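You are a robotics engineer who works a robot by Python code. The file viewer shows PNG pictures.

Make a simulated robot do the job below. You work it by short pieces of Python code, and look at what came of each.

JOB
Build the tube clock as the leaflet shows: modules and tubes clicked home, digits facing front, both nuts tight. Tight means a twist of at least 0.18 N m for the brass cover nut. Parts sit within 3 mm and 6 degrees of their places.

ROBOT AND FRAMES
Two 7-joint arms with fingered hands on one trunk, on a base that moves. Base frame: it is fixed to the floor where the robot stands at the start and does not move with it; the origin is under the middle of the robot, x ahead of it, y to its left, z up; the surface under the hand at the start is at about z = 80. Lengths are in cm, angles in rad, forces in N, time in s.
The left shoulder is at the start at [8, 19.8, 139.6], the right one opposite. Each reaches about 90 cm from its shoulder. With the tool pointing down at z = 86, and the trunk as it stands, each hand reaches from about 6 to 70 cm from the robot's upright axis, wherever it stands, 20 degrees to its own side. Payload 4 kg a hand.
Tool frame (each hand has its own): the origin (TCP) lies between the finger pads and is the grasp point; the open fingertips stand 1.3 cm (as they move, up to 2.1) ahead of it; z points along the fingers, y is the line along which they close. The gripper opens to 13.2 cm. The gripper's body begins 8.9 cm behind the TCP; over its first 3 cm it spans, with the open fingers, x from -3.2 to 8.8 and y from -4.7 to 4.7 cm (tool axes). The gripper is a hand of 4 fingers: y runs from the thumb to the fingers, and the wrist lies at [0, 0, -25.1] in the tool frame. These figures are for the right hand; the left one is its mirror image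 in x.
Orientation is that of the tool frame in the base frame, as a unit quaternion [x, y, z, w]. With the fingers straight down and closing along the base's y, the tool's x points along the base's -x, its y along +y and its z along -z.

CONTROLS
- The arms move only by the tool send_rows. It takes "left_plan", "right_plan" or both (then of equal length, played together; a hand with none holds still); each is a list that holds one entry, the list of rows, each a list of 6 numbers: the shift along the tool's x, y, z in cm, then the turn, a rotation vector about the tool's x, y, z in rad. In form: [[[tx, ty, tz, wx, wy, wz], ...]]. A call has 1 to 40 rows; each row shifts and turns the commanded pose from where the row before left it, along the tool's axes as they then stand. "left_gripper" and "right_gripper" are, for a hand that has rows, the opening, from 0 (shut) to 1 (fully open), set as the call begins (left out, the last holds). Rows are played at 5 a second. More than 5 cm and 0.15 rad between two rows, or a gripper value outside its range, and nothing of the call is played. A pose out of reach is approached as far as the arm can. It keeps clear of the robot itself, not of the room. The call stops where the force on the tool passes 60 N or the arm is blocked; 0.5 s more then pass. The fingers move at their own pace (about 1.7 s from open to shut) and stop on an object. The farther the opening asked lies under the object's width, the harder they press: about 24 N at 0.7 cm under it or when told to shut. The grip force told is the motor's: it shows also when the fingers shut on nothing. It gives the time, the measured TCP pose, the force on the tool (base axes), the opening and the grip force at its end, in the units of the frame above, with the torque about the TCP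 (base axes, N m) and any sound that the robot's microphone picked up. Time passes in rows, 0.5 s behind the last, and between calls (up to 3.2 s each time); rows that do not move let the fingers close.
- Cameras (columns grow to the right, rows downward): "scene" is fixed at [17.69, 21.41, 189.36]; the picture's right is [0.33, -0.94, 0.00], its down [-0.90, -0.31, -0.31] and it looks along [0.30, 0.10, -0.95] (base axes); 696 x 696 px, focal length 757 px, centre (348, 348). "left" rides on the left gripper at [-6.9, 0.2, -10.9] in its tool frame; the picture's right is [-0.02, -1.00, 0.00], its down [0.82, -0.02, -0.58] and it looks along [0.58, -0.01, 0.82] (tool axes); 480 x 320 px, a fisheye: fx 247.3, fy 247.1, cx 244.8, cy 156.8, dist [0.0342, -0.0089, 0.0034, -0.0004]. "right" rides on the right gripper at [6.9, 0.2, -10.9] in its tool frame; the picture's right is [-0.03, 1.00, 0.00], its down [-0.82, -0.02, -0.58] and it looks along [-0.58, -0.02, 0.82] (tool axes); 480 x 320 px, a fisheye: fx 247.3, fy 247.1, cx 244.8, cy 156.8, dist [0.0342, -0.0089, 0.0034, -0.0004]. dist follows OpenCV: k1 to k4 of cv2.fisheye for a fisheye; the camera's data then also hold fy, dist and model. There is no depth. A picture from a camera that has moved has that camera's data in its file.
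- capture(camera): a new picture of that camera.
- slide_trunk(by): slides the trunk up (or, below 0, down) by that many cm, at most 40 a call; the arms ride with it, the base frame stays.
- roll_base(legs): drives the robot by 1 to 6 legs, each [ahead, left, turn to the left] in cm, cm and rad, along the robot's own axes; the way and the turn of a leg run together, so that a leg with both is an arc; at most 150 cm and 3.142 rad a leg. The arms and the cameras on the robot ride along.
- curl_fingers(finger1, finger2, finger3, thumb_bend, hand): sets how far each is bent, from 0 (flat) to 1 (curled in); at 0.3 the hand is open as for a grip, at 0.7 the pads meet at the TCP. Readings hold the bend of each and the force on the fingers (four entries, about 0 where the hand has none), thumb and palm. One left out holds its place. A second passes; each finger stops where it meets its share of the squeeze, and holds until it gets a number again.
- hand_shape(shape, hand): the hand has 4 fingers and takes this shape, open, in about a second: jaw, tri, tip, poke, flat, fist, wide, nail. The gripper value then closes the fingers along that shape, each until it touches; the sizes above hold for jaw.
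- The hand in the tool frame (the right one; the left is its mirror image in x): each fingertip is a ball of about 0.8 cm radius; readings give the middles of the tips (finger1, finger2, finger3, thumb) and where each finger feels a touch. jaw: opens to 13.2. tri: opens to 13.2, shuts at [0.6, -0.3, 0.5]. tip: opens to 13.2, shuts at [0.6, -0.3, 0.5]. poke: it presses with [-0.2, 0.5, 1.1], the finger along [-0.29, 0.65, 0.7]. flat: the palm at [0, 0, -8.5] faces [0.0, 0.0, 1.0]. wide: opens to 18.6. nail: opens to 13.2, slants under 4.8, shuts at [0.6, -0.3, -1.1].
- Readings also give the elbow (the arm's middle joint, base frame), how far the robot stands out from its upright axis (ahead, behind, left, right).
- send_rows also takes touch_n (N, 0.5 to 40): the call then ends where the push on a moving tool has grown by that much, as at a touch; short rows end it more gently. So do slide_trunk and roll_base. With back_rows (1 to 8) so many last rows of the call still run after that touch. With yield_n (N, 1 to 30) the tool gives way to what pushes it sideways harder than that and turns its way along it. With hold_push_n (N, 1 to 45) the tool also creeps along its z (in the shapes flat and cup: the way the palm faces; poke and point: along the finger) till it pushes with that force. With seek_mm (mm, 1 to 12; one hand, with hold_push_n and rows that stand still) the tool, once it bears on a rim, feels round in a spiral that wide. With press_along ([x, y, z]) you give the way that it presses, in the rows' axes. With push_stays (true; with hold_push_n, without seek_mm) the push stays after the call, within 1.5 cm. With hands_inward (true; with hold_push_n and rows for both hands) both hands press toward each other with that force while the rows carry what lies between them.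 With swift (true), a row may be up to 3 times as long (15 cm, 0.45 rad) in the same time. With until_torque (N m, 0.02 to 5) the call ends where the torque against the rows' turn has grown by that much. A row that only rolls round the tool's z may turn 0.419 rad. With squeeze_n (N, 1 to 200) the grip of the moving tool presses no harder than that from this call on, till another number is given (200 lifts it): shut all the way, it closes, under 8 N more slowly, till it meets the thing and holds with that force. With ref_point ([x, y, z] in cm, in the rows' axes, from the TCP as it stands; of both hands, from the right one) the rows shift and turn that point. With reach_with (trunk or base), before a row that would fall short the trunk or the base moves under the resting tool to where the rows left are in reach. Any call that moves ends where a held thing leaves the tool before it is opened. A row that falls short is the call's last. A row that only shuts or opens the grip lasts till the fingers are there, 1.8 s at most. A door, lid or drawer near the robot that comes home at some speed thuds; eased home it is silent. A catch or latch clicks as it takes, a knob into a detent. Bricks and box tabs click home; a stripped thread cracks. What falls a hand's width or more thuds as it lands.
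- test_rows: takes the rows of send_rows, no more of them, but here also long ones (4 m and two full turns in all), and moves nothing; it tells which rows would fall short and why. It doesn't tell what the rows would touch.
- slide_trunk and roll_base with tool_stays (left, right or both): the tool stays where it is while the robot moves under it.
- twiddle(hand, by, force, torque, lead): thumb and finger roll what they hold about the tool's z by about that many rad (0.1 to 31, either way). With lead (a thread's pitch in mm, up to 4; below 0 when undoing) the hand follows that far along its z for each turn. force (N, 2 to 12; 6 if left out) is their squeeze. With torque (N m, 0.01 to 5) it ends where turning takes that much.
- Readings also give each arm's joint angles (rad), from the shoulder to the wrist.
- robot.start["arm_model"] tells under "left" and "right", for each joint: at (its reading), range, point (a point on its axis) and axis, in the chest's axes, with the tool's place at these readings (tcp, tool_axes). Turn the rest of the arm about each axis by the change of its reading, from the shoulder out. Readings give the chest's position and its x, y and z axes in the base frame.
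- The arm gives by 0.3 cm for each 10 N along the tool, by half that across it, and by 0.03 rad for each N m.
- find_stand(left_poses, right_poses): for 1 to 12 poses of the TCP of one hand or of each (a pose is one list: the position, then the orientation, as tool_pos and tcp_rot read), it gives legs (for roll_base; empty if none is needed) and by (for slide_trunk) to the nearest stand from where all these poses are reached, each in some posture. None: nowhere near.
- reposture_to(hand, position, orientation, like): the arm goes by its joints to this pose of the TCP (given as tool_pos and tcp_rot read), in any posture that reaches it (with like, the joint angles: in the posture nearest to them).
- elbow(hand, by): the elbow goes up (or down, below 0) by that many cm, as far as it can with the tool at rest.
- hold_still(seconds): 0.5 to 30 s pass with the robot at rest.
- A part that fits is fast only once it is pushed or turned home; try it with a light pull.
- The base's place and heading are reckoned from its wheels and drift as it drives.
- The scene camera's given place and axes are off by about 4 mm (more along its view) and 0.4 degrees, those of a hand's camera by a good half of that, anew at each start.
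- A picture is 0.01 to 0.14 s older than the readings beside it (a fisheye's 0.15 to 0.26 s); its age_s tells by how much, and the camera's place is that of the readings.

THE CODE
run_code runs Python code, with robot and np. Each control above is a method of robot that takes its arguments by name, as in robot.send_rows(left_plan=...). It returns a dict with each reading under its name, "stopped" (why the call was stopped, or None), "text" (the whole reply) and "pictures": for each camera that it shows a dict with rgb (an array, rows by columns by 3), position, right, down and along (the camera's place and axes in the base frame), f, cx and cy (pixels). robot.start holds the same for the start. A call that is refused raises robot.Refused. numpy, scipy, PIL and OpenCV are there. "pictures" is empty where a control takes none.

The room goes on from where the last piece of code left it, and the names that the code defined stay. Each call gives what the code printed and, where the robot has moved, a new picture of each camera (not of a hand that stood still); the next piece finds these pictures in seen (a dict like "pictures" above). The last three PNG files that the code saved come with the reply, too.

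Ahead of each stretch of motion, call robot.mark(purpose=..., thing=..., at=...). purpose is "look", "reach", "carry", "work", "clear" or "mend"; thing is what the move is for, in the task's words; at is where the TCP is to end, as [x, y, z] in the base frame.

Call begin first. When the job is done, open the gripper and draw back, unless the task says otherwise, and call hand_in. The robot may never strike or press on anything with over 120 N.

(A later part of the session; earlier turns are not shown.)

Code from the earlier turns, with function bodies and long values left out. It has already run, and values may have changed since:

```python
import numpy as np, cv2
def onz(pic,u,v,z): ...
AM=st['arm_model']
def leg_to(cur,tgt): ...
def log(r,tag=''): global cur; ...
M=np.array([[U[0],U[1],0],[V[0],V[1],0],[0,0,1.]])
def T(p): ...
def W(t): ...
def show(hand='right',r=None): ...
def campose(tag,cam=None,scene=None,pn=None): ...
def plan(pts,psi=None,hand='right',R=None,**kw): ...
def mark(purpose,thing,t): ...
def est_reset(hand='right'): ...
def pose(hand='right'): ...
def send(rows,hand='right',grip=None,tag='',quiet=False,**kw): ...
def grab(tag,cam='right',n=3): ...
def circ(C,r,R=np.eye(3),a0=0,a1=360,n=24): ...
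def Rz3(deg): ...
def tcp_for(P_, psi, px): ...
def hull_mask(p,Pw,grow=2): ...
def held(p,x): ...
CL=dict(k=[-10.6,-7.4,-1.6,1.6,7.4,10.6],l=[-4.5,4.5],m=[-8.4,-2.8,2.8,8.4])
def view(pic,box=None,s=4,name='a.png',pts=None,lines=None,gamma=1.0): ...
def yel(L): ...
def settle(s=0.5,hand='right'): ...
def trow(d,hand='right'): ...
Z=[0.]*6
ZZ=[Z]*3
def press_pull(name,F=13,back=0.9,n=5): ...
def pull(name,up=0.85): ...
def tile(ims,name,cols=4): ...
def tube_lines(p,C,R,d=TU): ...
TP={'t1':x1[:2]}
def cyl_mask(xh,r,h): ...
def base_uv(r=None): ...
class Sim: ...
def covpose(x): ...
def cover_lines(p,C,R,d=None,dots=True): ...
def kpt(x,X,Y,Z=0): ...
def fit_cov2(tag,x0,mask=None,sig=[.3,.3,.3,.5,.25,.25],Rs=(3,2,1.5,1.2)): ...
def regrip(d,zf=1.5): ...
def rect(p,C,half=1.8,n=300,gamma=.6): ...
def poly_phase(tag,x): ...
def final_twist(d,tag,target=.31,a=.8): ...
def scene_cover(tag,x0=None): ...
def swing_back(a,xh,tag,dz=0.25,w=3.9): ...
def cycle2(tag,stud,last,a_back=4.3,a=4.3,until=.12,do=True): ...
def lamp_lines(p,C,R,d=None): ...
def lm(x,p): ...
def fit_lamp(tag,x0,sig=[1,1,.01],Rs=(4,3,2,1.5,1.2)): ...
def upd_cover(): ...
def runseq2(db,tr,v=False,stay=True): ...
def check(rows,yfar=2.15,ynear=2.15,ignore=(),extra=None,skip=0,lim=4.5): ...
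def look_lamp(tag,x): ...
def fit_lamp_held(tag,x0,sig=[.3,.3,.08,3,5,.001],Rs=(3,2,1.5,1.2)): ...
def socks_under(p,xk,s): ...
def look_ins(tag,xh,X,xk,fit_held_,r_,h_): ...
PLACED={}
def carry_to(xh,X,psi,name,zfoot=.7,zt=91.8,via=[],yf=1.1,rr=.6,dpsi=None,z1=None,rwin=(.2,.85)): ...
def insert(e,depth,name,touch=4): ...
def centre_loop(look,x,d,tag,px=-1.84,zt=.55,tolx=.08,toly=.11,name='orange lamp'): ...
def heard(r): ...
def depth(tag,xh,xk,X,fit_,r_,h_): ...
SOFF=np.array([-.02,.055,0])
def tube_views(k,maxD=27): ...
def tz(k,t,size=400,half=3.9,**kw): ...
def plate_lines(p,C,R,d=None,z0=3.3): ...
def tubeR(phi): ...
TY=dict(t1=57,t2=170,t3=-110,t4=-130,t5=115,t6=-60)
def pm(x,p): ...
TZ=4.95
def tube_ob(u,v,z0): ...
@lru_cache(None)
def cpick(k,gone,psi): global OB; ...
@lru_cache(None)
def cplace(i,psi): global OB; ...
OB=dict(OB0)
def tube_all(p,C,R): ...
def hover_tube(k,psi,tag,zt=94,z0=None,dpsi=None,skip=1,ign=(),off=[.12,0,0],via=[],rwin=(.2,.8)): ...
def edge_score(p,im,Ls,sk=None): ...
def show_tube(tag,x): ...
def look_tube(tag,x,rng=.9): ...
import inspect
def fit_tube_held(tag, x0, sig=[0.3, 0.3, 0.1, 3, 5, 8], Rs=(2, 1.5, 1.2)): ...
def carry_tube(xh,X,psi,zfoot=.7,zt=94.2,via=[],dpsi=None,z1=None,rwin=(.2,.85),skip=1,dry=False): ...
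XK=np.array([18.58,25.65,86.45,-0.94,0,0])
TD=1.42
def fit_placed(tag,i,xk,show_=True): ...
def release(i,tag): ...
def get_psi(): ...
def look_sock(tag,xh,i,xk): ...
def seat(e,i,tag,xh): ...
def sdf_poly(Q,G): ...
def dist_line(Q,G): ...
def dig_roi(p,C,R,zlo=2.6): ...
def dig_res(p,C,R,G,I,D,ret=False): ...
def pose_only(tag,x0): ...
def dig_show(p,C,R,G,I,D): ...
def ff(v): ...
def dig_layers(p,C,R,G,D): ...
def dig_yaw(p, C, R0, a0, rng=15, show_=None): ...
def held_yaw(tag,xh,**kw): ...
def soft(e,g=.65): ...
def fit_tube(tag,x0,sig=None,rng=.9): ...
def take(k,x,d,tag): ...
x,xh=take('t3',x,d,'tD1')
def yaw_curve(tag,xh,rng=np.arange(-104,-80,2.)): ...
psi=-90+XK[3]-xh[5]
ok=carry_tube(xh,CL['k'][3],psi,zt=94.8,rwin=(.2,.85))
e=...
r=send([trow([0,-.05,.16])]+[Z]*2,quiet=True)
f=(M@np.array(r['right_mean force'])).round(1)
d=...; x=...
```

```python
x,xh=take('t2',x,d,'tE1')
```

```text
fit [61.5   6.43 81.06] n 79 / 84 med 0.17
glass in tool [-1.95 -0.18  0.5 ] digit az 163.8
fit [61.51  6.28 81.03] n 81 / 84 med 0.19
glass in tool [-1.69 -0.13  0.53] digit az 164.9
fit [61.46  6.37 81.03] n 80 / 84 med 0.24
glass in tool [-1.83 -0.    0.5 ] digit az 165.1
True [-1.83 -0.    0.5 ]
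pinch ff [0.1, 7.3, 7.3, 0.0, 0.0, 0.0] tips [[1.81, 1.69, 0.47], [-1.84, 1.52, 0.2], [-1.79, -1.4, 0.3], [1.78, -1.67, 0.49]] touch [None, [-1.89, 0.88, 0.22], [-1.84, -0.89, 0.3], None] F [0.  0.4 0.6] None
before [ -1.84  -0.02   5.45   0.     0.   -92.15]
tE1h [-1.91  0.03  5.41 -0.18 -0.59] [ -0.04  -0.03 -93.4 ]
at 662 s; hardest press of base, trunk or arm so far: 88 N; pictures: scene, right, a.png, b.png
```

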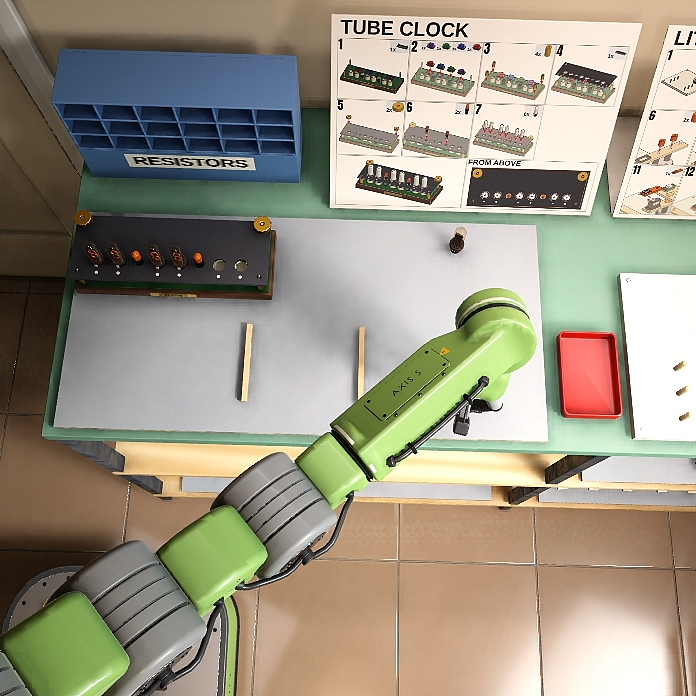

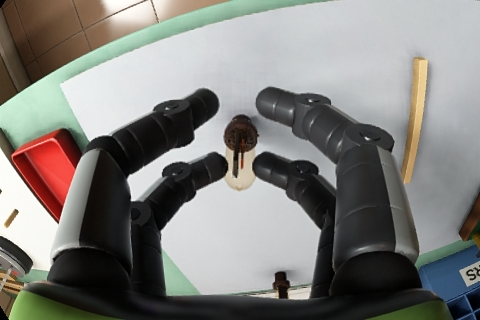

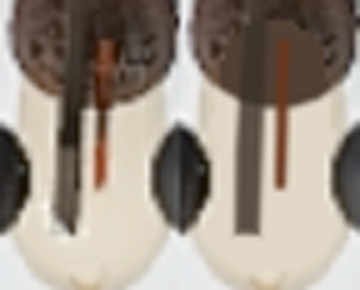

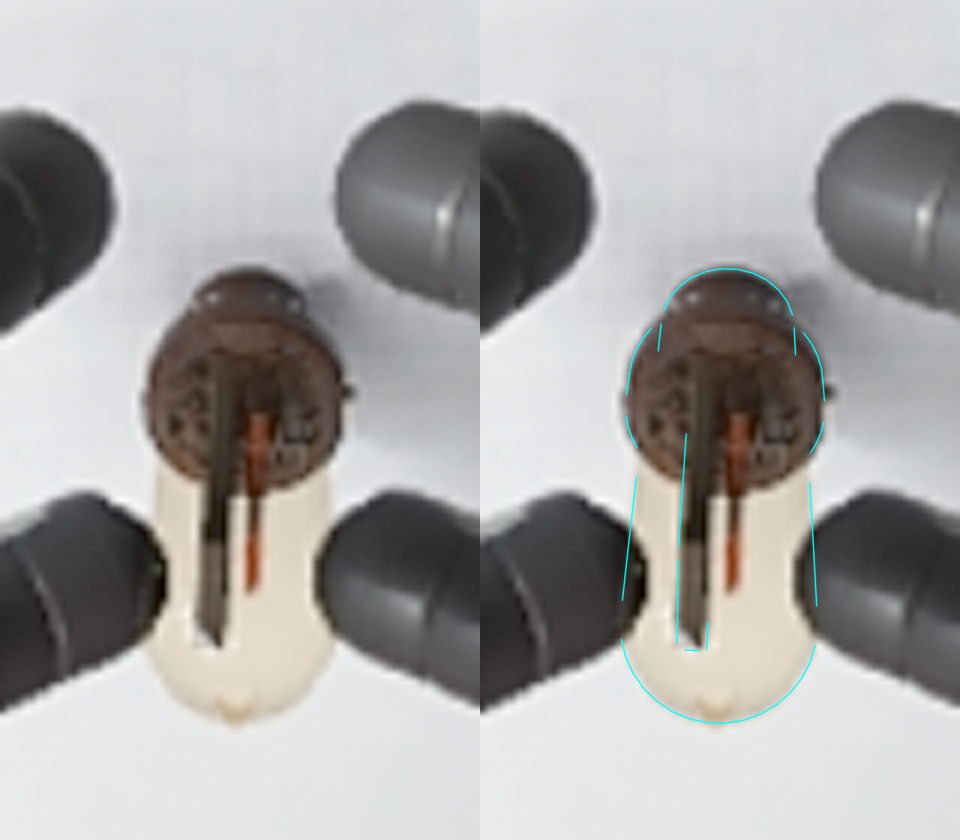

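```python
xh[5]=-93.2;psi=-90+XK[3]-xh[5]
ok=carry_tube(xh,CL['k'][4],psi,zt=94.0,rwin=(.15,.85))
if ok:xk,e=look_sock('tE2',xh,4,XK)
```

```text
rows 25 clearance (0.47, 'cover', 21) inward -0.0 j2 min 0.39 j4 min 0.71 j6 max 2.39 j7 -1.1 0.28 | every row is in reach
t=667.4 uvz=[27.79 23.6  92.36] psi=2.0 tilt=[ 0.07 -0.09] F=[ 0.4 -0.5  0.2] Tq=[-0.01  0.01 -0.04] w=1.83 g=6.9 ff=[0.0, 7.2, 7.2, 0.0, 0.0, 0.1] stop=None
   q [0.161, 0.6, 0.442, 0.7, 2.388, 2.161, -0.944] elbow [ 23.2  -6.9 116.1] chest z 135.36
   >> right joints allow a turn about the tool's z of: [4.014, -2.094] | hardest press of base, trunk or arm so far: 88 N | stops so far: 3
   meas-cmd [-0.06  0.17 -0.2 ] [-0.09 -0.07 -0.22]
fit [ -1.92   0.05   5.41  -0.53  -0.26 -90.77] n 87 / 150 med 0.2
fit [18.68 25.47 86.63 -0.73 -0.07  0.17] n 148 / 386 med 0.18
foot - hole [-0.12  0.19  0.49] lean [-0.6  0.2] in-hand change [-0.01  0.01 -0.   -0.35  0.33  2.43] digit off -0.3
at 667 s; hardest press of base, trunk or arm so far: 88 N; pictures: scene, right, a.png, b.png
```

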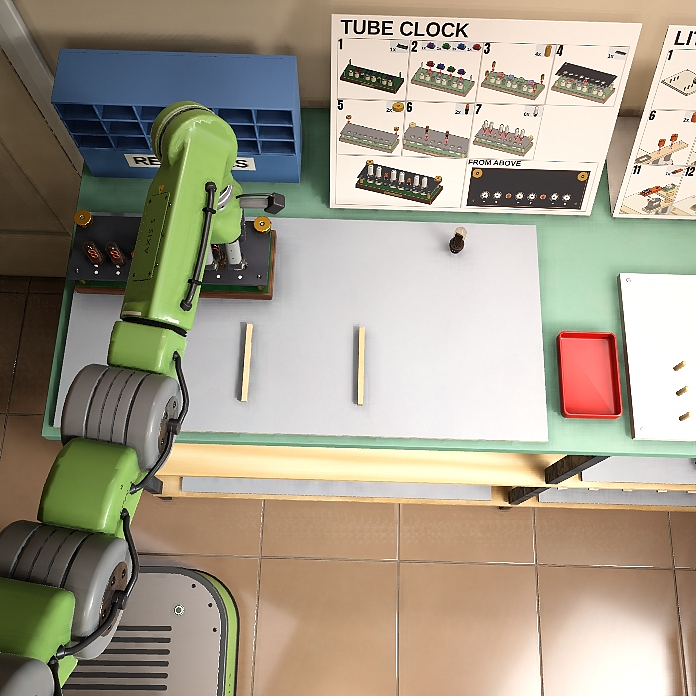

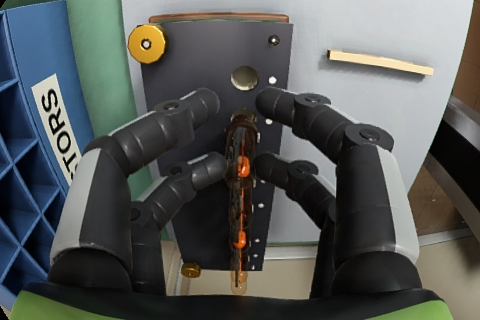

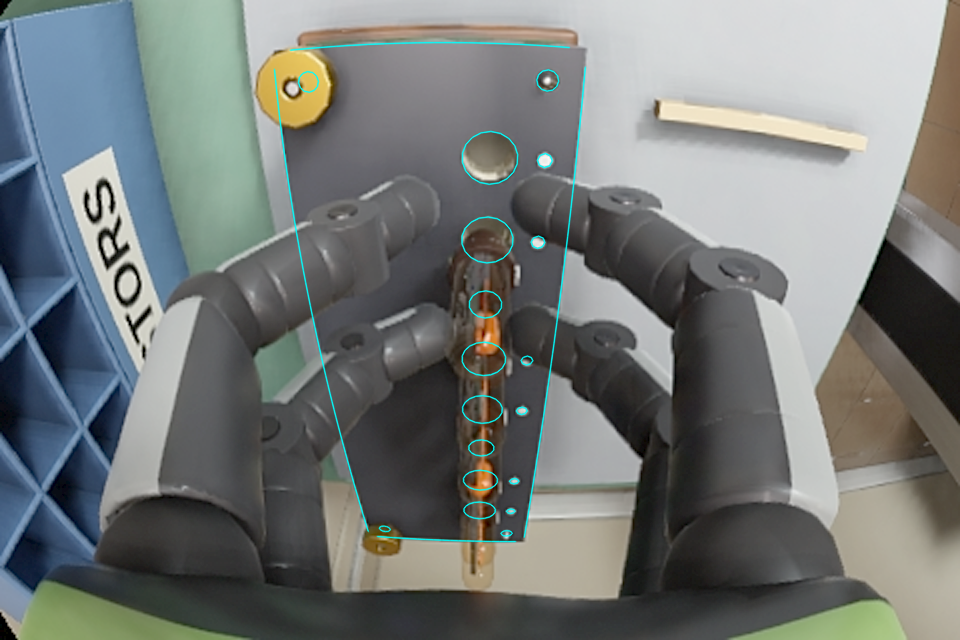

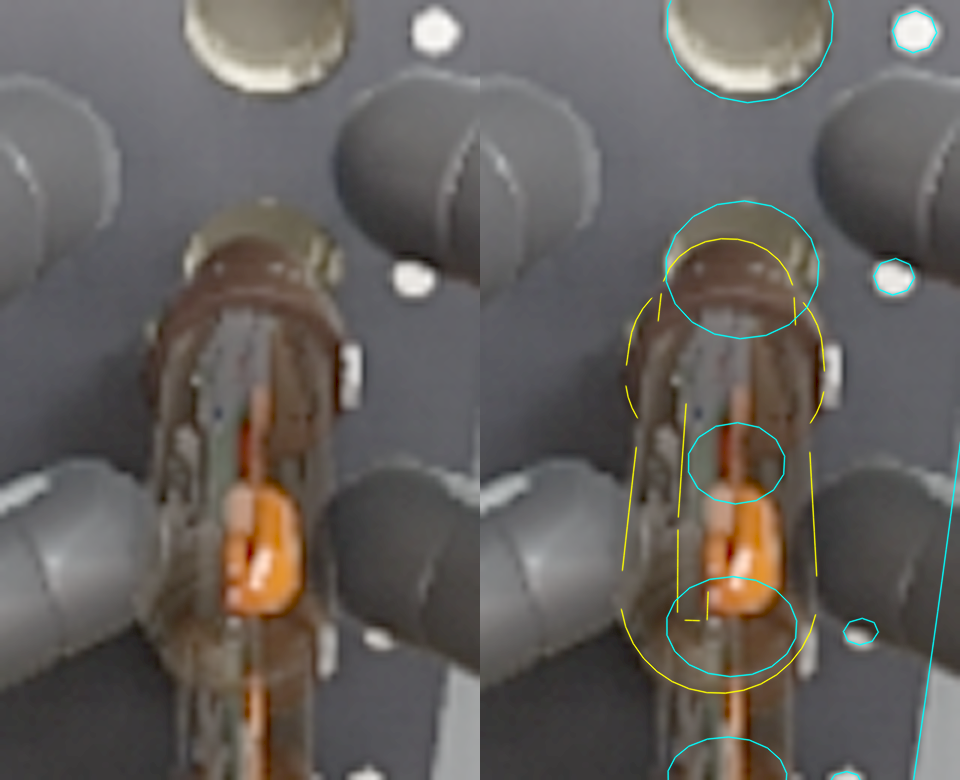

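```python
def seat(e,i,tag,xh):
    r=insert(e-SOFF,1.65,'tube');sn='snap' in r['text'] or 'click' in r['text'];f=None
    if sn:
        press_pull('tube',F=8,n=4);f=pull('tube',0.83)
    grab(tag);p=campose(tag);xk=fit_cov2(tag,XK,cyl_mask([*xh[:5],0],1.15,6.9));C,R=held(p,[*xh[:5],0]);print('foot-hole',(T(C)-kpt(xk,CL['k'][i],-2.21,0)).round(2))
    view(p,(200,75,280,205),6,'b.png',gamma=.5,lines=yel(tube_all(p,C,R@Rz3(xh[5])))+cover_lines(p,*covpose(xk)))
    return sn,f
sn,f=seat(soft(e+[0,0,.06],.7),4,'tE3',xh)
```

```text
t=670.3 uvz=[27.81 23.74 90.37] psi=2.0 tilt=[-0.09 -0.07] F=[-2.4 -0.3  1.3] Tq=[-0.    0.03 -0.02] w=1.83 g=8.6 ff=[0.0, 8.4, 8.7, 0.0, 0.0, 0.1] stop=stopped in row 12 (right hand): the force on the tool changed by as much as was asked; the commanded pose now lies on the row's line, as far along as the tool got
   q [0.164, 0.614, 0.387, 0.693, 2.431, 2.089, -0.906] elbow [ 23.3  -6.9 115.9] chest z 135.36
   >> right joints allow a turn about the tool's z of: [3.84, -2.094] | heard: snap | hardest press of base, trunk or arm so far: 88 N | stops so far: 3 | stopped in row 12 (right hand): the force on the tool changed by as much as was asked; the commanded pose now lies on the row's line, as far along as the tool got
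foot below cover top 1.6 [[1.81, 1.69, 0.47], [-1.81, 1.43, 0.25], [-1.79, -1.4, 0.3], [1.78, -1.67, 0.49]]
t=671.3 uvz=[27.87 23.63 90.39] psi=2.0 tilt=[-0.05  0.25] F=[-2.1 -2.9  8.2] Tq=[-0.05  0.21  0.09] w=1.83 g=9.2 ff=[0.1, 10.8, 8.0, 0.0, 0.1, 0.0] stop=None
   q [0.166, 0.625, 0.374, 0.686, 2.442, 2.073, -0.899] elbow [ 23.2  -7.  115.5] chest z 135.39
   >> right joints allow a turn about the tool's z of: [3.84, -2.269] | hardest press of base, trunk or arm so far: 88 N | stops so far: 3
pull [-2.3  0.  -3.1] z [27.88 23.54 90.54] [0.1, 7.1, 7.3, 0.1, 0.0, 0.1] []
fit [18.55 25.67 86.5  -0.89 -0.1   0.02] n 184 / 386 med 0.21
foot-hole [ 0.07  0.08 -1.38]
at 673 s; hardest press of base, trunk or arm so far: 88 N; pictures: scene, right, b.png
```

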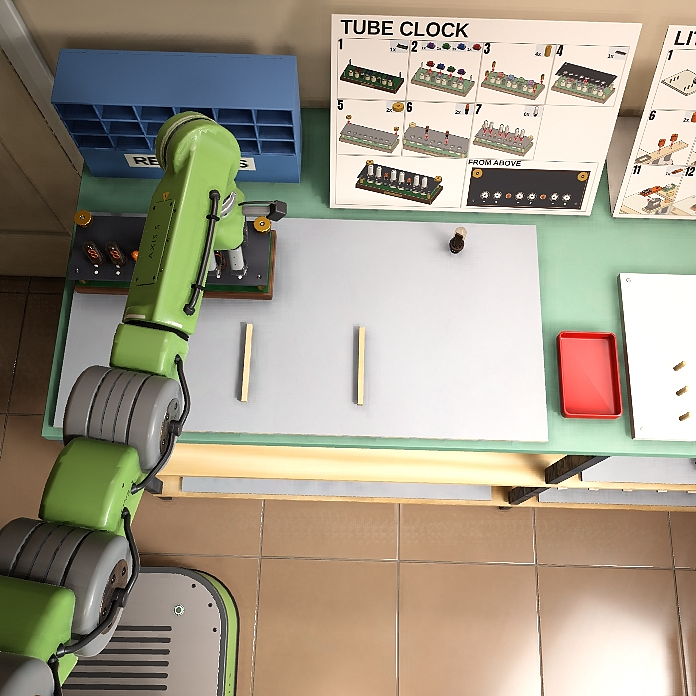

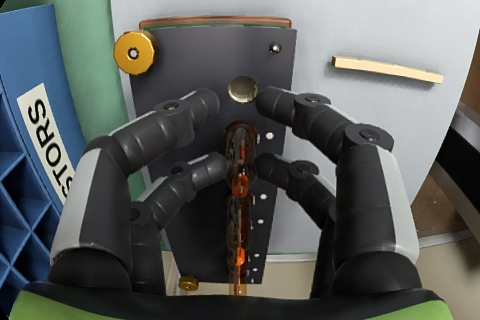

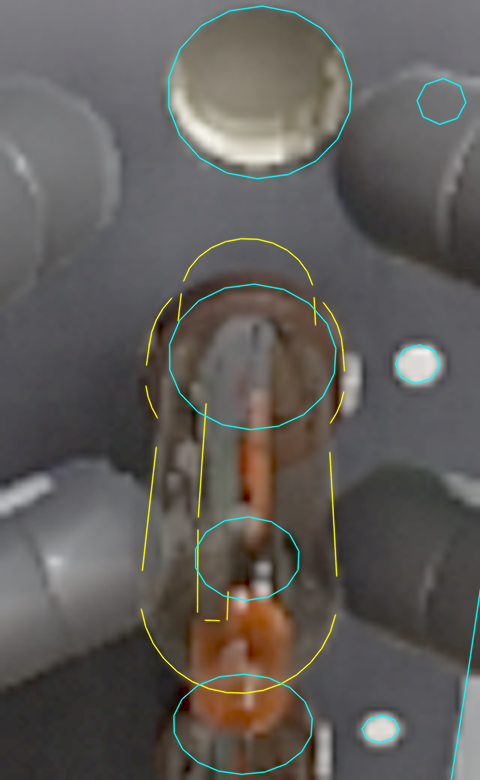

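```python
release(4,'tE4')
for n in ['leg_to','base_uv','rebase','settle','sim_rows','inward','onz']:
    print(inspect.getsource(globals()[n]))
print(base_uv(), cur['robot x, y, heading'])
print([m for m in dir(Sim) if not m.startswith('__')]);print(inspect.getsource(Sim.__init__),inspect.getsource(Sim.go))
```

```text
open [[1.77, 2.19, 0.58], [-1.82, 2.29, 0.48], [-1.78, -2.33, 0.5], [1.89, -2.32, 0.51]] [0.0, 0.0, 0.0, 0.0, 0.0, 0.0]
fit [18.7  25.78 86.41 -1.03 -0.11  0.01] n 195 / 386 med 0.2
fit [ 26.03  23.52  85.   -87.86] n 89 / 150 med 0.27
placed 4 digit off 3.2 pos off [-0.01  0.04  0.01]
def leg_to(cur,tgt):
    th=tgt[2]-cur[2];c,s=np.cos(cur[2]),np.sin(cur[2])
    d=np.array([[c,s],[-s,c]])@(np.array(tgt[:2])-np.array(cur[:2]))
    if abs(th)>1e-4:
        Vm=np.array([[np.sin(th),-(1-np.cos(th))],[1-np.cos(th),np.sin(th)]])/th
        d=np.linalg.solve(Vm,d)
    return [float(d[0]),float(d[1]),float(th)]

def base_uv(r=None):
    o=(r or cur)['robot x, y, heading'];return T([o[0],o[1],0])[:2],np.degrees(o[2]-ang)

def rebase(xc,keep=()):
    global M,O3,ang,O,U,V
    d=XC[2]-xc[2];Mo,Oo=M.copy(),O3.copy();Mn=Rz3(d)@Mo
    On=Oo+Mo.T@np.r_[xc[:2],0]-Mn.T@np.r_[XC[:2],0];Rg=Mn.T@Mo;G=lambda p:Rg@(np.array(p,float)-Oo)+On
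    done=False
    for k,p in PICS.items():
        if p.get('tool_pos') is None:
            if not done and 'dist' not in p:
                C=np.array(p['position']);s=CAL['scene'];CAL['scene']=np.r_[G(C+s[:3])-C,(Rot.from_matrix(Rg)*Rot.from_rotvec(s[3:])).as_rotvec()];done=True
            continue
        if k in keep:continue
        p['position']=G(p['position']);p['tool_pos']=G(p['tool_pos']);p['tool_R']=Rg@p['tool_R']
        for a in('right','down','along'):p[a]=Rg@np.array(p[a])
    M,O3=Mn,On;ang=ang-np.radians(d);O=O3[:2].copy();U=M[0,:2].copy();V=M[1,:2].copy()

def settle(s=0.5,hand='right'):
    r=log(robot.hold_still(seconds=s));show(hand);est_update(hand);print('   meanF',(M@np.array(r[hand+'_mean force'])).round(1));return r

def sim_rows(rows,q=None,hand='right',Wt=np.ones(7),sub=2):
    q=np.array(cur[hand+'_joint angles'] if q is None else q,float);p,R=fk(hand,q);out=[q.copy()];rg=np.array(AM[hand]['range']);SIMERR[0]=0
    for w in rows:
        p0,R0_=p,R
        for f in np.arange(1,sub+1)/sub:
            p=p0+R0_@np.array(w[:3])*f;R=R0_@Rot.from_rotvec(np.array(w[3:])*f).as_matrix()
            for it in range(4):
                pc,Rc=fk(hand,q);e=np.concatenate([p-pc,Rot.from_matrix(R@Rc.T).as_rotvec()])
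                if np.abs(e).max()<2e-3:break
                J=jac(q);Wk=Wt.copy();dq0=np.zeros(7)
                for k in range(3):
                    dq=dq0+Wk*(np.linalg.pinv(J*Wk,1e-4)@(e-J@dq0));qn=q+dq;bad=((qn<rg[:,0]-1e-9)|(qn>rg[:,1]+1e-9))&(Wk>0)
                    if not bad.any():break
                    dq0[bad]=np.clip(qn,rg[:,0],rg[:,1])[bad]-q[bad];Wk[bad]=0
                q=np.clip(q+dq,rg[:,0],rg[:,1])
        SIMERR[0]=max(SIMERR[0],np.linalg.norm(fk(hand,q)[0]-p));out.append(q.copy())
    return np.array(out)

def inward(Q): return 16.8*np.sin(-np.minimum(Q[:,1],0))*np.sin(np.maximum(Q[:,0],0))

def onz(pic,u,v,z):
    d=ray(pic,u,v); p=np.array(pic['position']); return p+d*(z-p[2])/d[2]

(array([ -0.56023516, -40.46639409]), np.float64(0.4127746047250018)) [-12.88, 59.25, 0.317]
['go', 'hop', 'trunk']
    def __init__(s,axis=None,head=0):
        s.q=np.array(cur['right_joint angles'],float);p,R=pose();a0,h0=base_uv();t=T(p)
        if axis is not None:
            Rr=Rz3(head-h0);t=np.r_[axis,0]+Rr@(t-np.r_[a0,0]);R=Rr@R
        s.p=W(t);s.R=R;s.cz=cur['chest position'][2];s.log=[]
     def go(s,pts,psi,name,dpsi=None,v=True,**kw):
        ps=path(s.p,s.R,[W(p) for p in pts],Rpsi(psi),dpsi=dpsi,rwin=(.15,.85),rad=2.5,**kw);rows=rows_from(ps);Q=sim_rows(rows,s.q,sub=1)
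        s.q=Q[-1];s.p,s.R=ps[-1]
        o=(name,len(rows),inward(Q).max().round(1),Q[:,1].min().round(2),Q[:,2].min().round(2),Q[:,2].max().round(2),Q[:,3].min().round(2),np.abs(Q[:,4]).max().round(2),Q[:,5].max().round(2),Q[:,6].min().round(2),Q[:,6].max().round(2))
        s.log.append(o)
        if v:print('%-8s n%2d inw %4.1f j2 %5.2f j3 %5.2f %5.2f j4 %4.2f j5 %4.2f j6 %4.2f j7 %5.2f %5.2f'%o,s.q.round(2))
at 674 s; hardest press of base, trunk or arm so far: 88 N; pictures: scene, right, a.png
```

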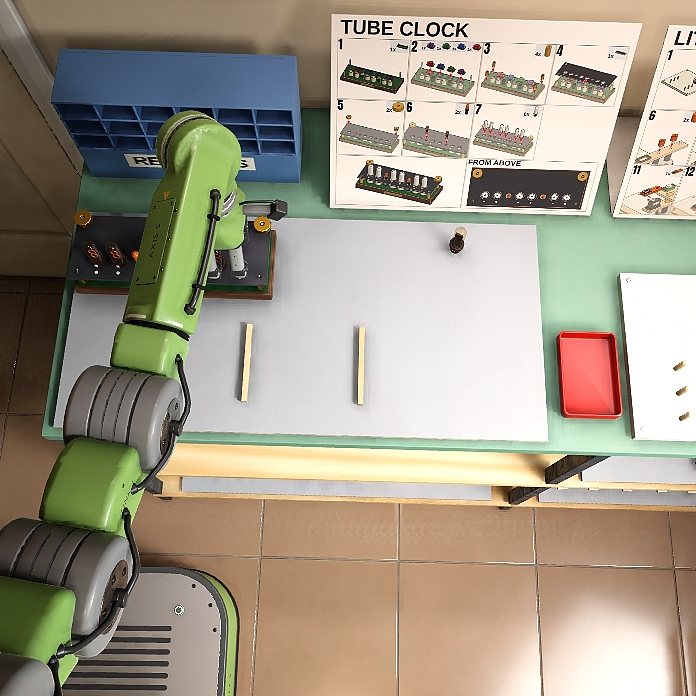

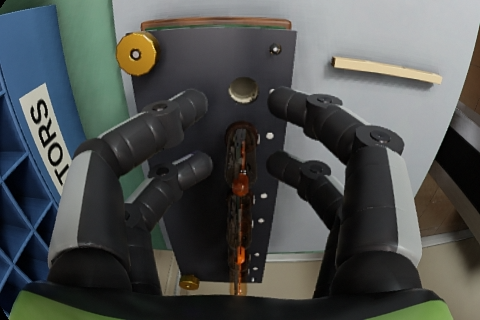

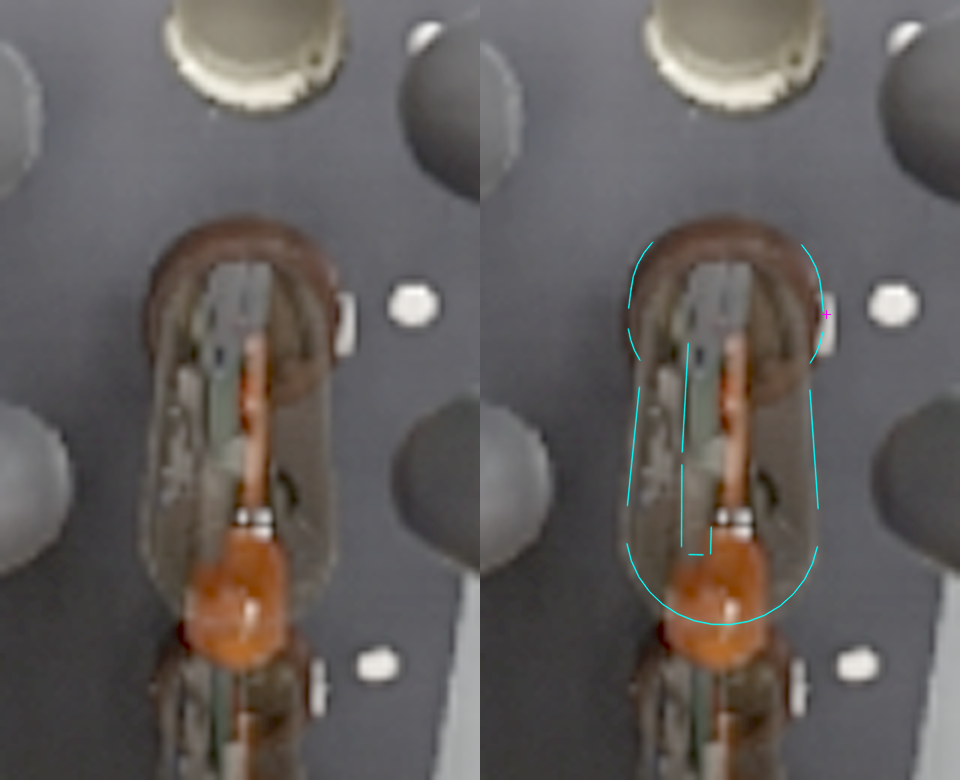

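```python
grab('scF','scene');ps=campose('scF')
BL=T(onz(ps,330,207,80.9));BR=T(onz(ps,590,215,80.9));print(BL.round(1),BR.round(1))
for z in(90,95,100,105,110):print(z,T(onz(ps,332,14,z)).round(1),T(onz(ps,641,23,z)).round(1))
print(np.array(AM['right']['range']).round(2))
xx=fit_tube('tE0',np.r_[TP['t1'][0]+.2,TP['t1'][1],81.05,61],rng=.6);print(xx)
tile([view(ps,(435,215,480,265),10,None,gamma=.7)]+[view(campose(t),(260,245,305,300),9,None,gamma=.6) for t in('tE0','tE10')],'a.png',3)
for du,dv in[(15,12),(22,10),(28,8),(33,7),(38,9)]:
  for pp in(115,122):
    print('drive',du,dv,'pick',pp)
    S=Sim();S.go([T(pose()[0])+[0,0,4]],2,'lift',v=False)
    S.p=W(T(S.p)+[du,dv,0])
    g=tcp_for([*TP['t1'],81+TZ],pp,-1.81);S.go([[g[0],g[1],94.3],g],pp,'pick')
    h=tcp_for(kpt(XK,10.6,-2.21,-TD+TZ),pp-152,-1.81);S.go([[g[0],g[1],94],[h[0],h[1],94],h],pp-152,'place')
```

```text
[41.7 36.4 80.9] [83.5 36.  80.9]
90 [41.4 66.5 90. ] [91.4 66.  90. ]
95 [41.6 62.  95. ] [89.1 61.5 95. ]
100 [ 41.7  57.4 100. ] [ 86.7  57.  100. ]
105 [ 41.9  52.9 105. ] [ 84.4  52.5 105. ]
110 [ 42.   48.4 110. ] [ 82.   48.1 110. ]
[[-1.87  1.87]
 [-1.15  2.16]
 [-0.45  1.66]
 [ 0.03  2.57]
 [-2.86  2.86]
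 [-2.86  2.86]
 [-3.    3.  ]]
fit [61.84 29.43 81.04] n 48 / 84 med 0.15
[61.84083555 29.42573534 81.03580421 59.15155739]
drive 15 12 pick 115
pick     n20 inw -0.0 j2  0.56 j3  0.50  0.71 j4 0.03 j5 2.66 j6 2.25 j7 -3.00 -1.00 [ 0.49  0.76  0.51  0.08  2.66  1.62 -2.98]
place    n27 inw  0.3 j2 -0.26 j3  0.51  1.36 j4 0.03 j5 2.66 j6 2.34 j7 -3.00 -0.08 [-0.08 -0.25  1.23  0.8   2.34  2.24 -0.08]
drive 15 12 pick 122
pick     n21 inw -0.0 j2  0.56 j3  0.50  0.80 j4 0.03 j5 2.63 j6 2.25 j7 -3.00 -1.00 [ 0.47  0.73  0.59  0.03  2.63  1.59 -3.  ]
place    n27 inw  0.1 j2 -0.14 j3  0.59  1.28 j4 0.03 j5 2.63 j6 2.29 j7 -3.00 -0.09 [-0.11 -0.13  1.13  0.75  2.33  2.2  -0.09]
drive 22 10 pick 115
pick     n19 inw -0.0 j2  0.56 j3  0.47  0.64 j4 0.40 j5 2.57 j6 2.24 j7 -2.97 -1.00 [ 0.36  0.63  0.47  0.4   2.57  1.82 -2.94]
place    n27 inw -0.0 j2  0.06 j3  0.47  0.93 j4 0.36 j5 2.57 j6 2.61 j7 -3.00 -0.09 [-0.23  0.09  0.66  1.17  2.17  2.48 -0.09]
drive 22 10 pick 122
pick     n20 inw -0.0 j2  0.55 j3  0.50  0.76 j4 0.03 j5 2.65 j6 2.24 j7 -3.00 -1.00 [ 0.36  0.65  0.67  0.06  2.65  1.64 -2.98]
place    n27 inw  0.0 j2 -0.09 j3  0.67  1.29 j4 0.03 j5 2.65 j6 2.31 j7 -3.00 -0.03 [-0.22 -0.08  1.13  0.72  2.36  2.21 -0.03]
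drive 28 8 pick 115
pick     n18 inw -0.0 j2  0.59 j3  0.45  0.54 j4 0.42 j5 2.57 j6 2.24 j7 -2.84 -1.00 [ 0.25  0.64  0.45  0.42  2.57  1.82 -2.83]
place    n27 inw -0.0 j2  0.23 j3  0.45  0.79 j4 0.42 j5 2.57 j6 2.57 j7 -2.91  0.06 [-0.34  0.29  0.48  1.13  2.21  2.43  0.06]
drive 28 8 pick 122
pick     n19 inw -0.0 j2  0.58 j3  0.47  0.56 j4 0.41 j5 2.57 j6 2.24 j7 -2.96 -1.00 [ 0.25  0.63  0.47  0.41  2.57  1.82 -2.94]
place    n27 inw -0.0 j2  0.20 j3  0.47  0.89 j4 0.34 j5 2.57 j6 2.50 j7 -3.00 -0.03 [-0.33  0.24  0.6   1.02  2.25  2.37 -0.03]
drive 33 7 pick 115
pick     n17 inw -0.0 j2  0.59 j3  0.43  0.50 j4 0.44 j5 2.57 j6 2.24 j7 -2.76 -0.97 [ 0.16  0.64  0.43  0.44  2.57  1.83 -2.74]
place    n27 inw -0.0 j2  0.33 j3  0.38  0.73 j4 0.44 j5 2.57 j6 2.50 j7 -2.83  0.20 [-0.42  0.43  0.38  1.05  2.27  2.34  0.2 ]
drive 33 7 pick 122
pick     n18 inw -0.0 j2  0.59 j3  0.45  0.50 j4 0.43 j5 2.57 j6 2.24 j7 -2.87 -0.97 [ 0.16  0.63  0.45  0.43  2.57  1.83 -2.86]
place    n27 inw -0.0 j2  0.33 j3  0.39  0.75 j4 0.43 j5 2.57 j6 2.48 j7 -2.94  0.08 [-0.42  0.43  0.39  1.03  2.28  2.33  0.08]
drive 38 9 pick 115
pick     n18 inw -0.0 j2  0.43 j3  0.50  0.67 j4 0.53 j5 2.52 j6 2.27 j7 -2.72 -0.99 [ 0.07  0.45  0.6   0.53  2.52  1.93 -2.7 ]
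place    n27 inw -0.0 j2  0.28 j3  0.34  0.82 j4 0.53 j5 2.52 j6 2.50 j7 -2.79  0.31 [-0.53  0.46  0.34  1.04  2.28  2.33  0.31]
drive 38 9 pick 122
pick     n19 inw -0.0 j2  0.42 j3  0.50  0.69 j4 0.52 j5 2.52 j6 2.27 j7 -2.84 -0.99 [ 0.07  0.44  0.62  0.52  2.52  1.92 -2.82]
place    n27 inw -0.0 j2  0.28 j3  0.36  0.84 j4 0.52 j5 2.52 j6 2.49 j7 -2.90  0.19 [-0.52  0.46  0.36  1.02  2.29  2.32  0.19]
at 674 s; hardest press of base, trunk or arm so far: 88 N; pictures: a.png
```

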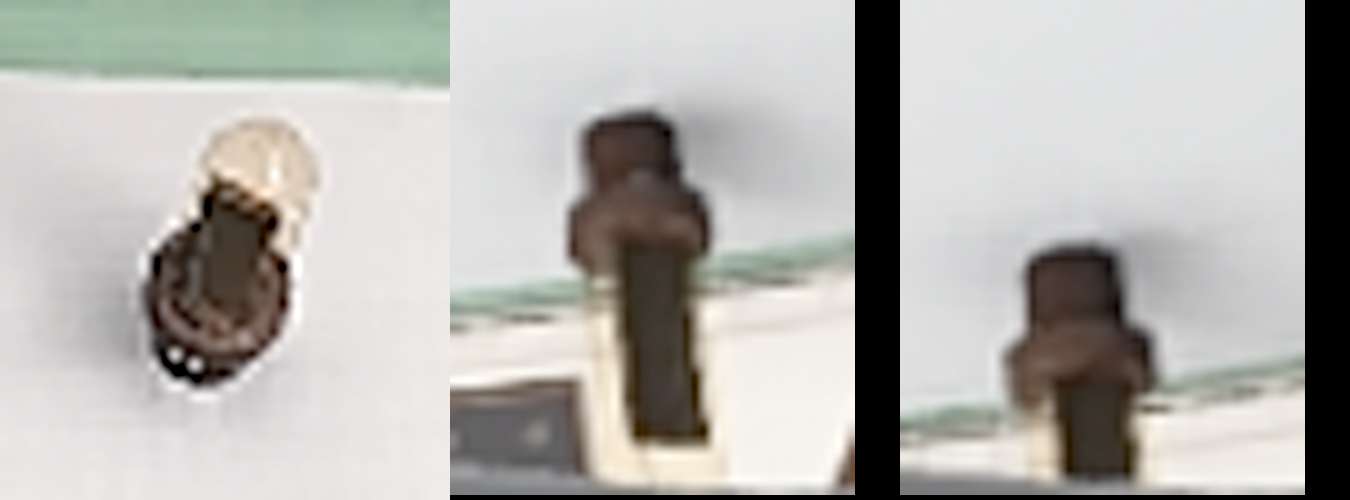

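```python
TP['t1']=np.array([61.8,29.42]);TY['t1']=60
p0=T(pose()[0]);rows=plan([[p0[0],p0[1],94.6]])
assert check(rows,2.3,2.3,skip=1)
mark('clear','tube',[p0[0],p0[1],94.6]);r=send(rows)
if not r['stopped']:
    o=cur['robot x, y, heading'];a0,h0=base_uv();tg=W([a0[0]+28,a0[1]+10,0]);leg=leg_to(o,[tg[0],tg[1],o[2]]);print(leg)
    mark('reach','tube',T(pose()[0])+[28,10,0]);r=log(robot.roll_base(legs=[leg]));est_reset();show('right');print(base_uv(),T(cur['left_tool_pos']).round(1),r['stopped'])
    grab('tF0');p=campose('tF0');view(p,None,2,'a.png',gamma=.7,lines=cover_lines(p,*covpose(XK))+tube_lines(p,W([*TP['t1'],81.03]),np.eye(3)))
```

```text
rows 4 clearance (0.46, 'T4', 1) inward -0.0 j2 min 0.59 j4 min 0.69 j6 max 2.24 j7 -1.0 -0.91 | every row is in reach
t=674.8 uvz=[28.01 23.54 94.76] psi=1.9 tilt=[ 0.16 -0.02] F=[ 0.3 -0.1 -0.3] Tq=[-0.01  0.03 -0.05] w=3.02 g=0.1 ff=[0.0, 0.0, 0.0, 0.0, 0.0, 0.1] stop=None
   q [0.164, 0.586, 0.504, 0.702, 2.339, 2.241, -0.997] elbow [ 23.2  -7.  116.6] chest z 135.3
   >> right joints allow a turn about the tool's z of: [4.014, -2.094] | hardest press of base, trunk or arm so far: 88 N | stops so far: 3
   meas-cmd [-0.11 -0.11  0.16] [0. 0. 0.]
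[9.798022512299326, -28.0713155168844, 0.0]
t=677.4 uvz=[56.47 33.46 94.58] psi=1.8 tilt=[-0.02 -0.16] F=[0.8 0.4 0.6] Tq=[0.02 0.   0.  ] w=3.02 g=0.1 ff=[0.1, 0.0, 0.1, 0.1, 0.1, 0.0] stop=None
   q [0.166, 0.588, 0.503, 0.7, 2.337, 2.243, -0.998] elbow [ 51.3   3.  116.8] chest z 135.45
   >> hardest press of base, trunk or arm so far: 88 N | stops so far: 3
(array([ 27.14326301, -30.67613929]), np.float64(-0.1028874108927395)) [-11.7   5.2  98. ] None
at 677 s; hardest press of base, trunk or arm so far: 88 N; pictures: scene, right, left, a.png
```

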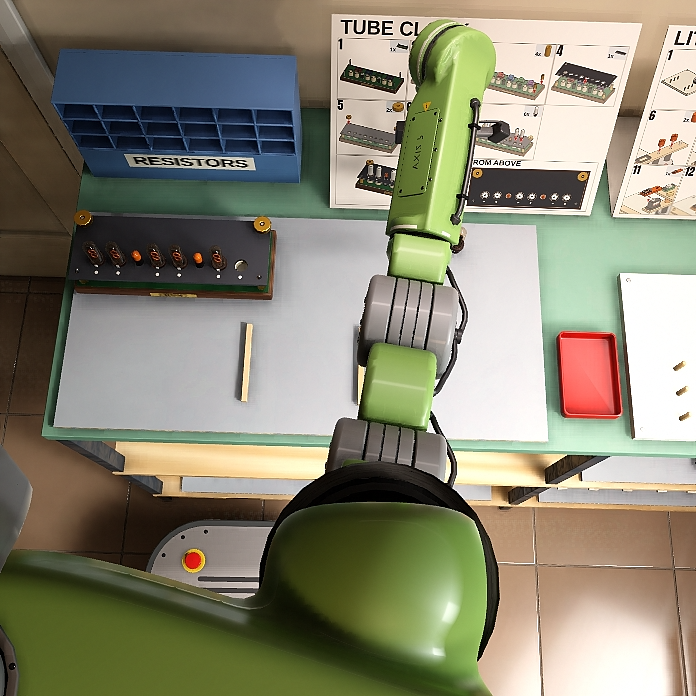

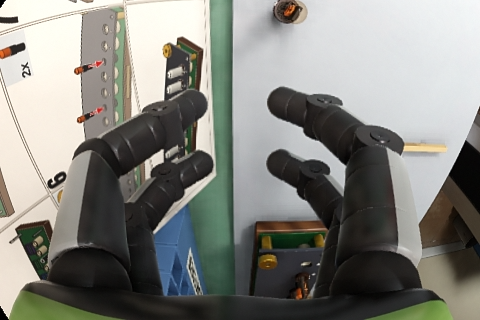

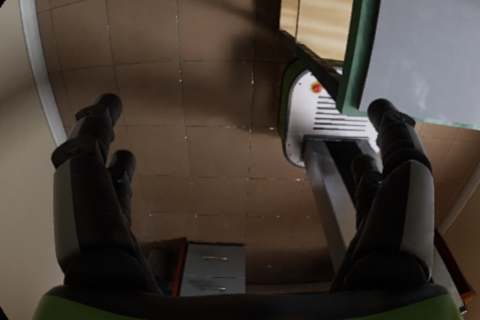

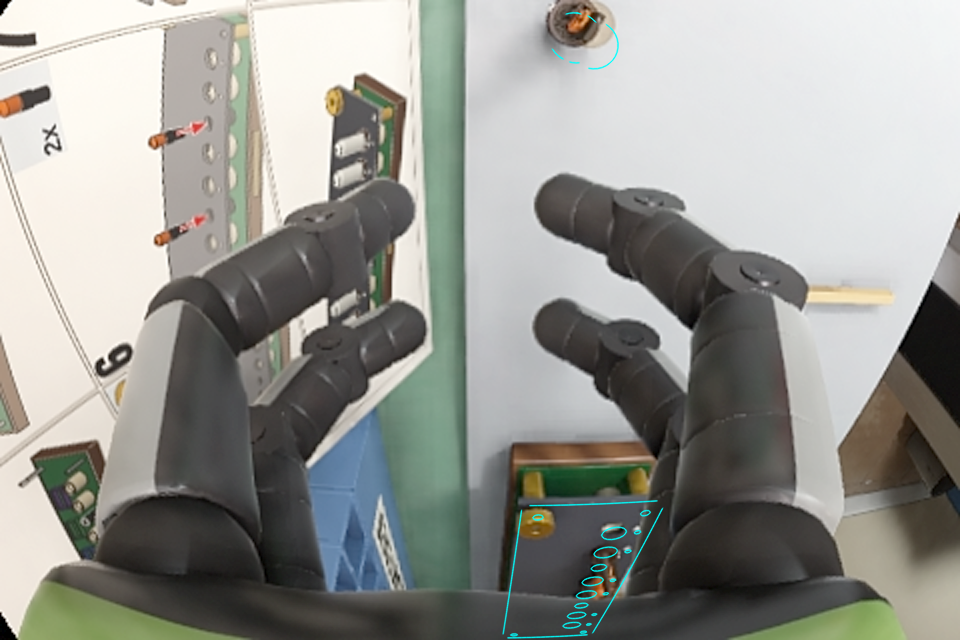

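```python
settle(.5);est_reset();print(base_uv())
grab('tF1');p=campose('tF1')
xx=fit_tube('tF1',np.r_[TP['t1'][0]+.7,TP['t1'][1],81.03,60],rng=.9);print(xx.round(2))
def mskP(xk):
    def f(pp):
        o=np.zeros((320,480),bool)
        for k,(c,rr,hh) in PLACED.items():o=o|hull_mask(pp,np.vstack([circ(W(kpt(xk,c,-2.21,0)),rr),circ(W(kpt(xk,c,-2.21,hh)),rr)]),2)
        return o
    return f
x0=XK+np.r_[xx[0]-TP['t1'][0],xx[1]-TP['t1'][1],0,0,0,0]
xk=fit_cov2('tF1',x0,mskP(x0),sig=[.7,.7,.05,.5,.05,.05],Rs=(3,2,1.5,1.2));print((xk-XK).round(2))
tile([view(p,(245,210,345,300),6,None,gamma=.6,lines=cover_lines(p,*covpose(xk))),view(p,(260,0,330,50),8,None,gamma=.6,lines=tube_all(p,W(xx[:3]),tubeR(xx[3])))],'a.png',2)
```

```text
t=677.9 uvz=[56.33 33.33 94.66] psi=1.8 tilt=[ 0.14 -0.18] F=[ 0.1 -0.8 -0.5] Tq=[0.03 0.01 0.02] w=3.02 g=0.0 ff=[0.0, 0.1, 0.0, 0.0, 0.1, 0.1] stop=None
   q [0.164, 0.588, 0.504, 0.7, 2.337, 2.243, -0.998] elbow [ 51.3   3.  116.8] chest z 135.25
   >> hardest press of base, trunk or arm so far: 88 N | stops so far: 3
   meas-cmd [-0.14 -0.12  0.08] [-0.02 -0.16  0.  ]
   meanF [ 0.4  0.3 -0.6]
(array([ 27.14021437, -30.68566325]), np.float64(-0.1028874108927395))
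fit [62.39 29.49 81.04] n 28 / 84 med 0.23
[62.39 29.49 81.04 59.3 ]
fit [19.41 25.79 86.45 -0.87 -0.   -0.  ] n 46 / 386 med 0.21
[ 0.83  0.14  0.    0.07 -0.   -0.  ]
at 678 s; hardest press of base, trunk or arm so far: 88 N; pictures: scene, a.png
```

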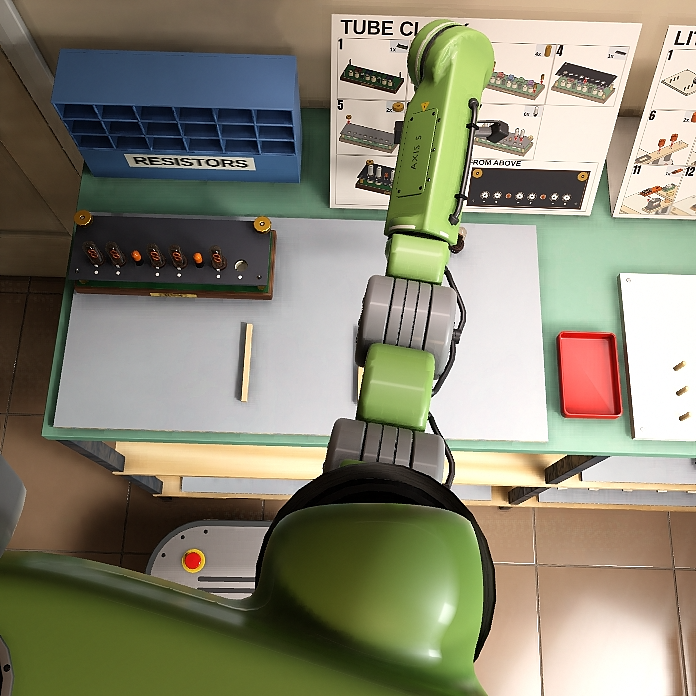

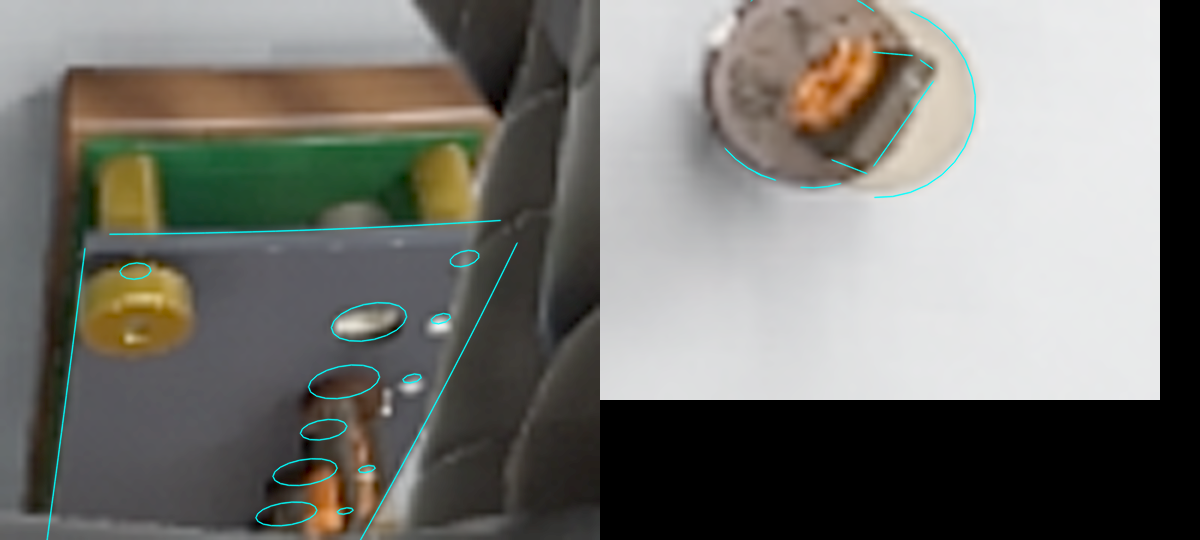

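```python
SH=np.array([.65,.1]);XK=XK+np.r_[SH,0,0,0,0]
for k in OB:OB[k]=[(c[0]+SH[0],c[1]+SH[1],c[2],c[3]) for c in OB[k]]
TP['t1']=np.array([62.39,29.49]);TY['t1']=59.3;OB['t1']=tube_ob(*TP['t1'],81.03)
x=np.r_[TP['t1'],81.03,59.3];psi=112;g=tcp_for(x[:3]+[0,0,TZ],psi,-1.82);h=g+[0,0,2.2]
rows=plan([[g[0],g[1],91.5],h],psi=psi,rwin=(0,.85),rad=1.8)+ZZ
if check(rows,2.3,2.3):
    mark('reach','tube',h);r=send(rows);x,d=look_tube('tF2',x)
```

```text
rows 19 clearance (0.82, 't1', 15) inward -0.0 j2 min 0.49 j4 min 0.48 j6 max 2.24 j7 -2.87 -1.0 | every row is in reach
t=681.8 uvz=[61.7  31.15 88.67] psi=111.9 tilt=[-0.11 -0.12] F=[-0.4 -0.1  0.8] Tq=[ 0.   -0.02  0.  ] w=3.02 g=0.0 ff=[0.0, 0.0, 0.0, 0.0, 0.0, 0.1] stop=None
   q [0.271, 0.515, 0.607, 0.478, 2.508, 1.951, -2.859] elbow [ 53.9   1.4 116.9] chest z 135.25
   >> right joints allow a turn about the tool's z of: [5.934, -0.175] | hardest press of base, trunk or arm so far: 88 N | stops so far: 3
   meas-cmd [-0.01 -0.02 -0.01] [-0.12  0.11 -0.13]
fit [62.31 29.4  81.05] n 81 / 84 med 0.2
glass in tool [-1.86 -0.09  2.68] digit az 59.9
at 682 s; hardest press of base, trunk or arm so far: 88 N; pictures: scene, right, b.png
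```

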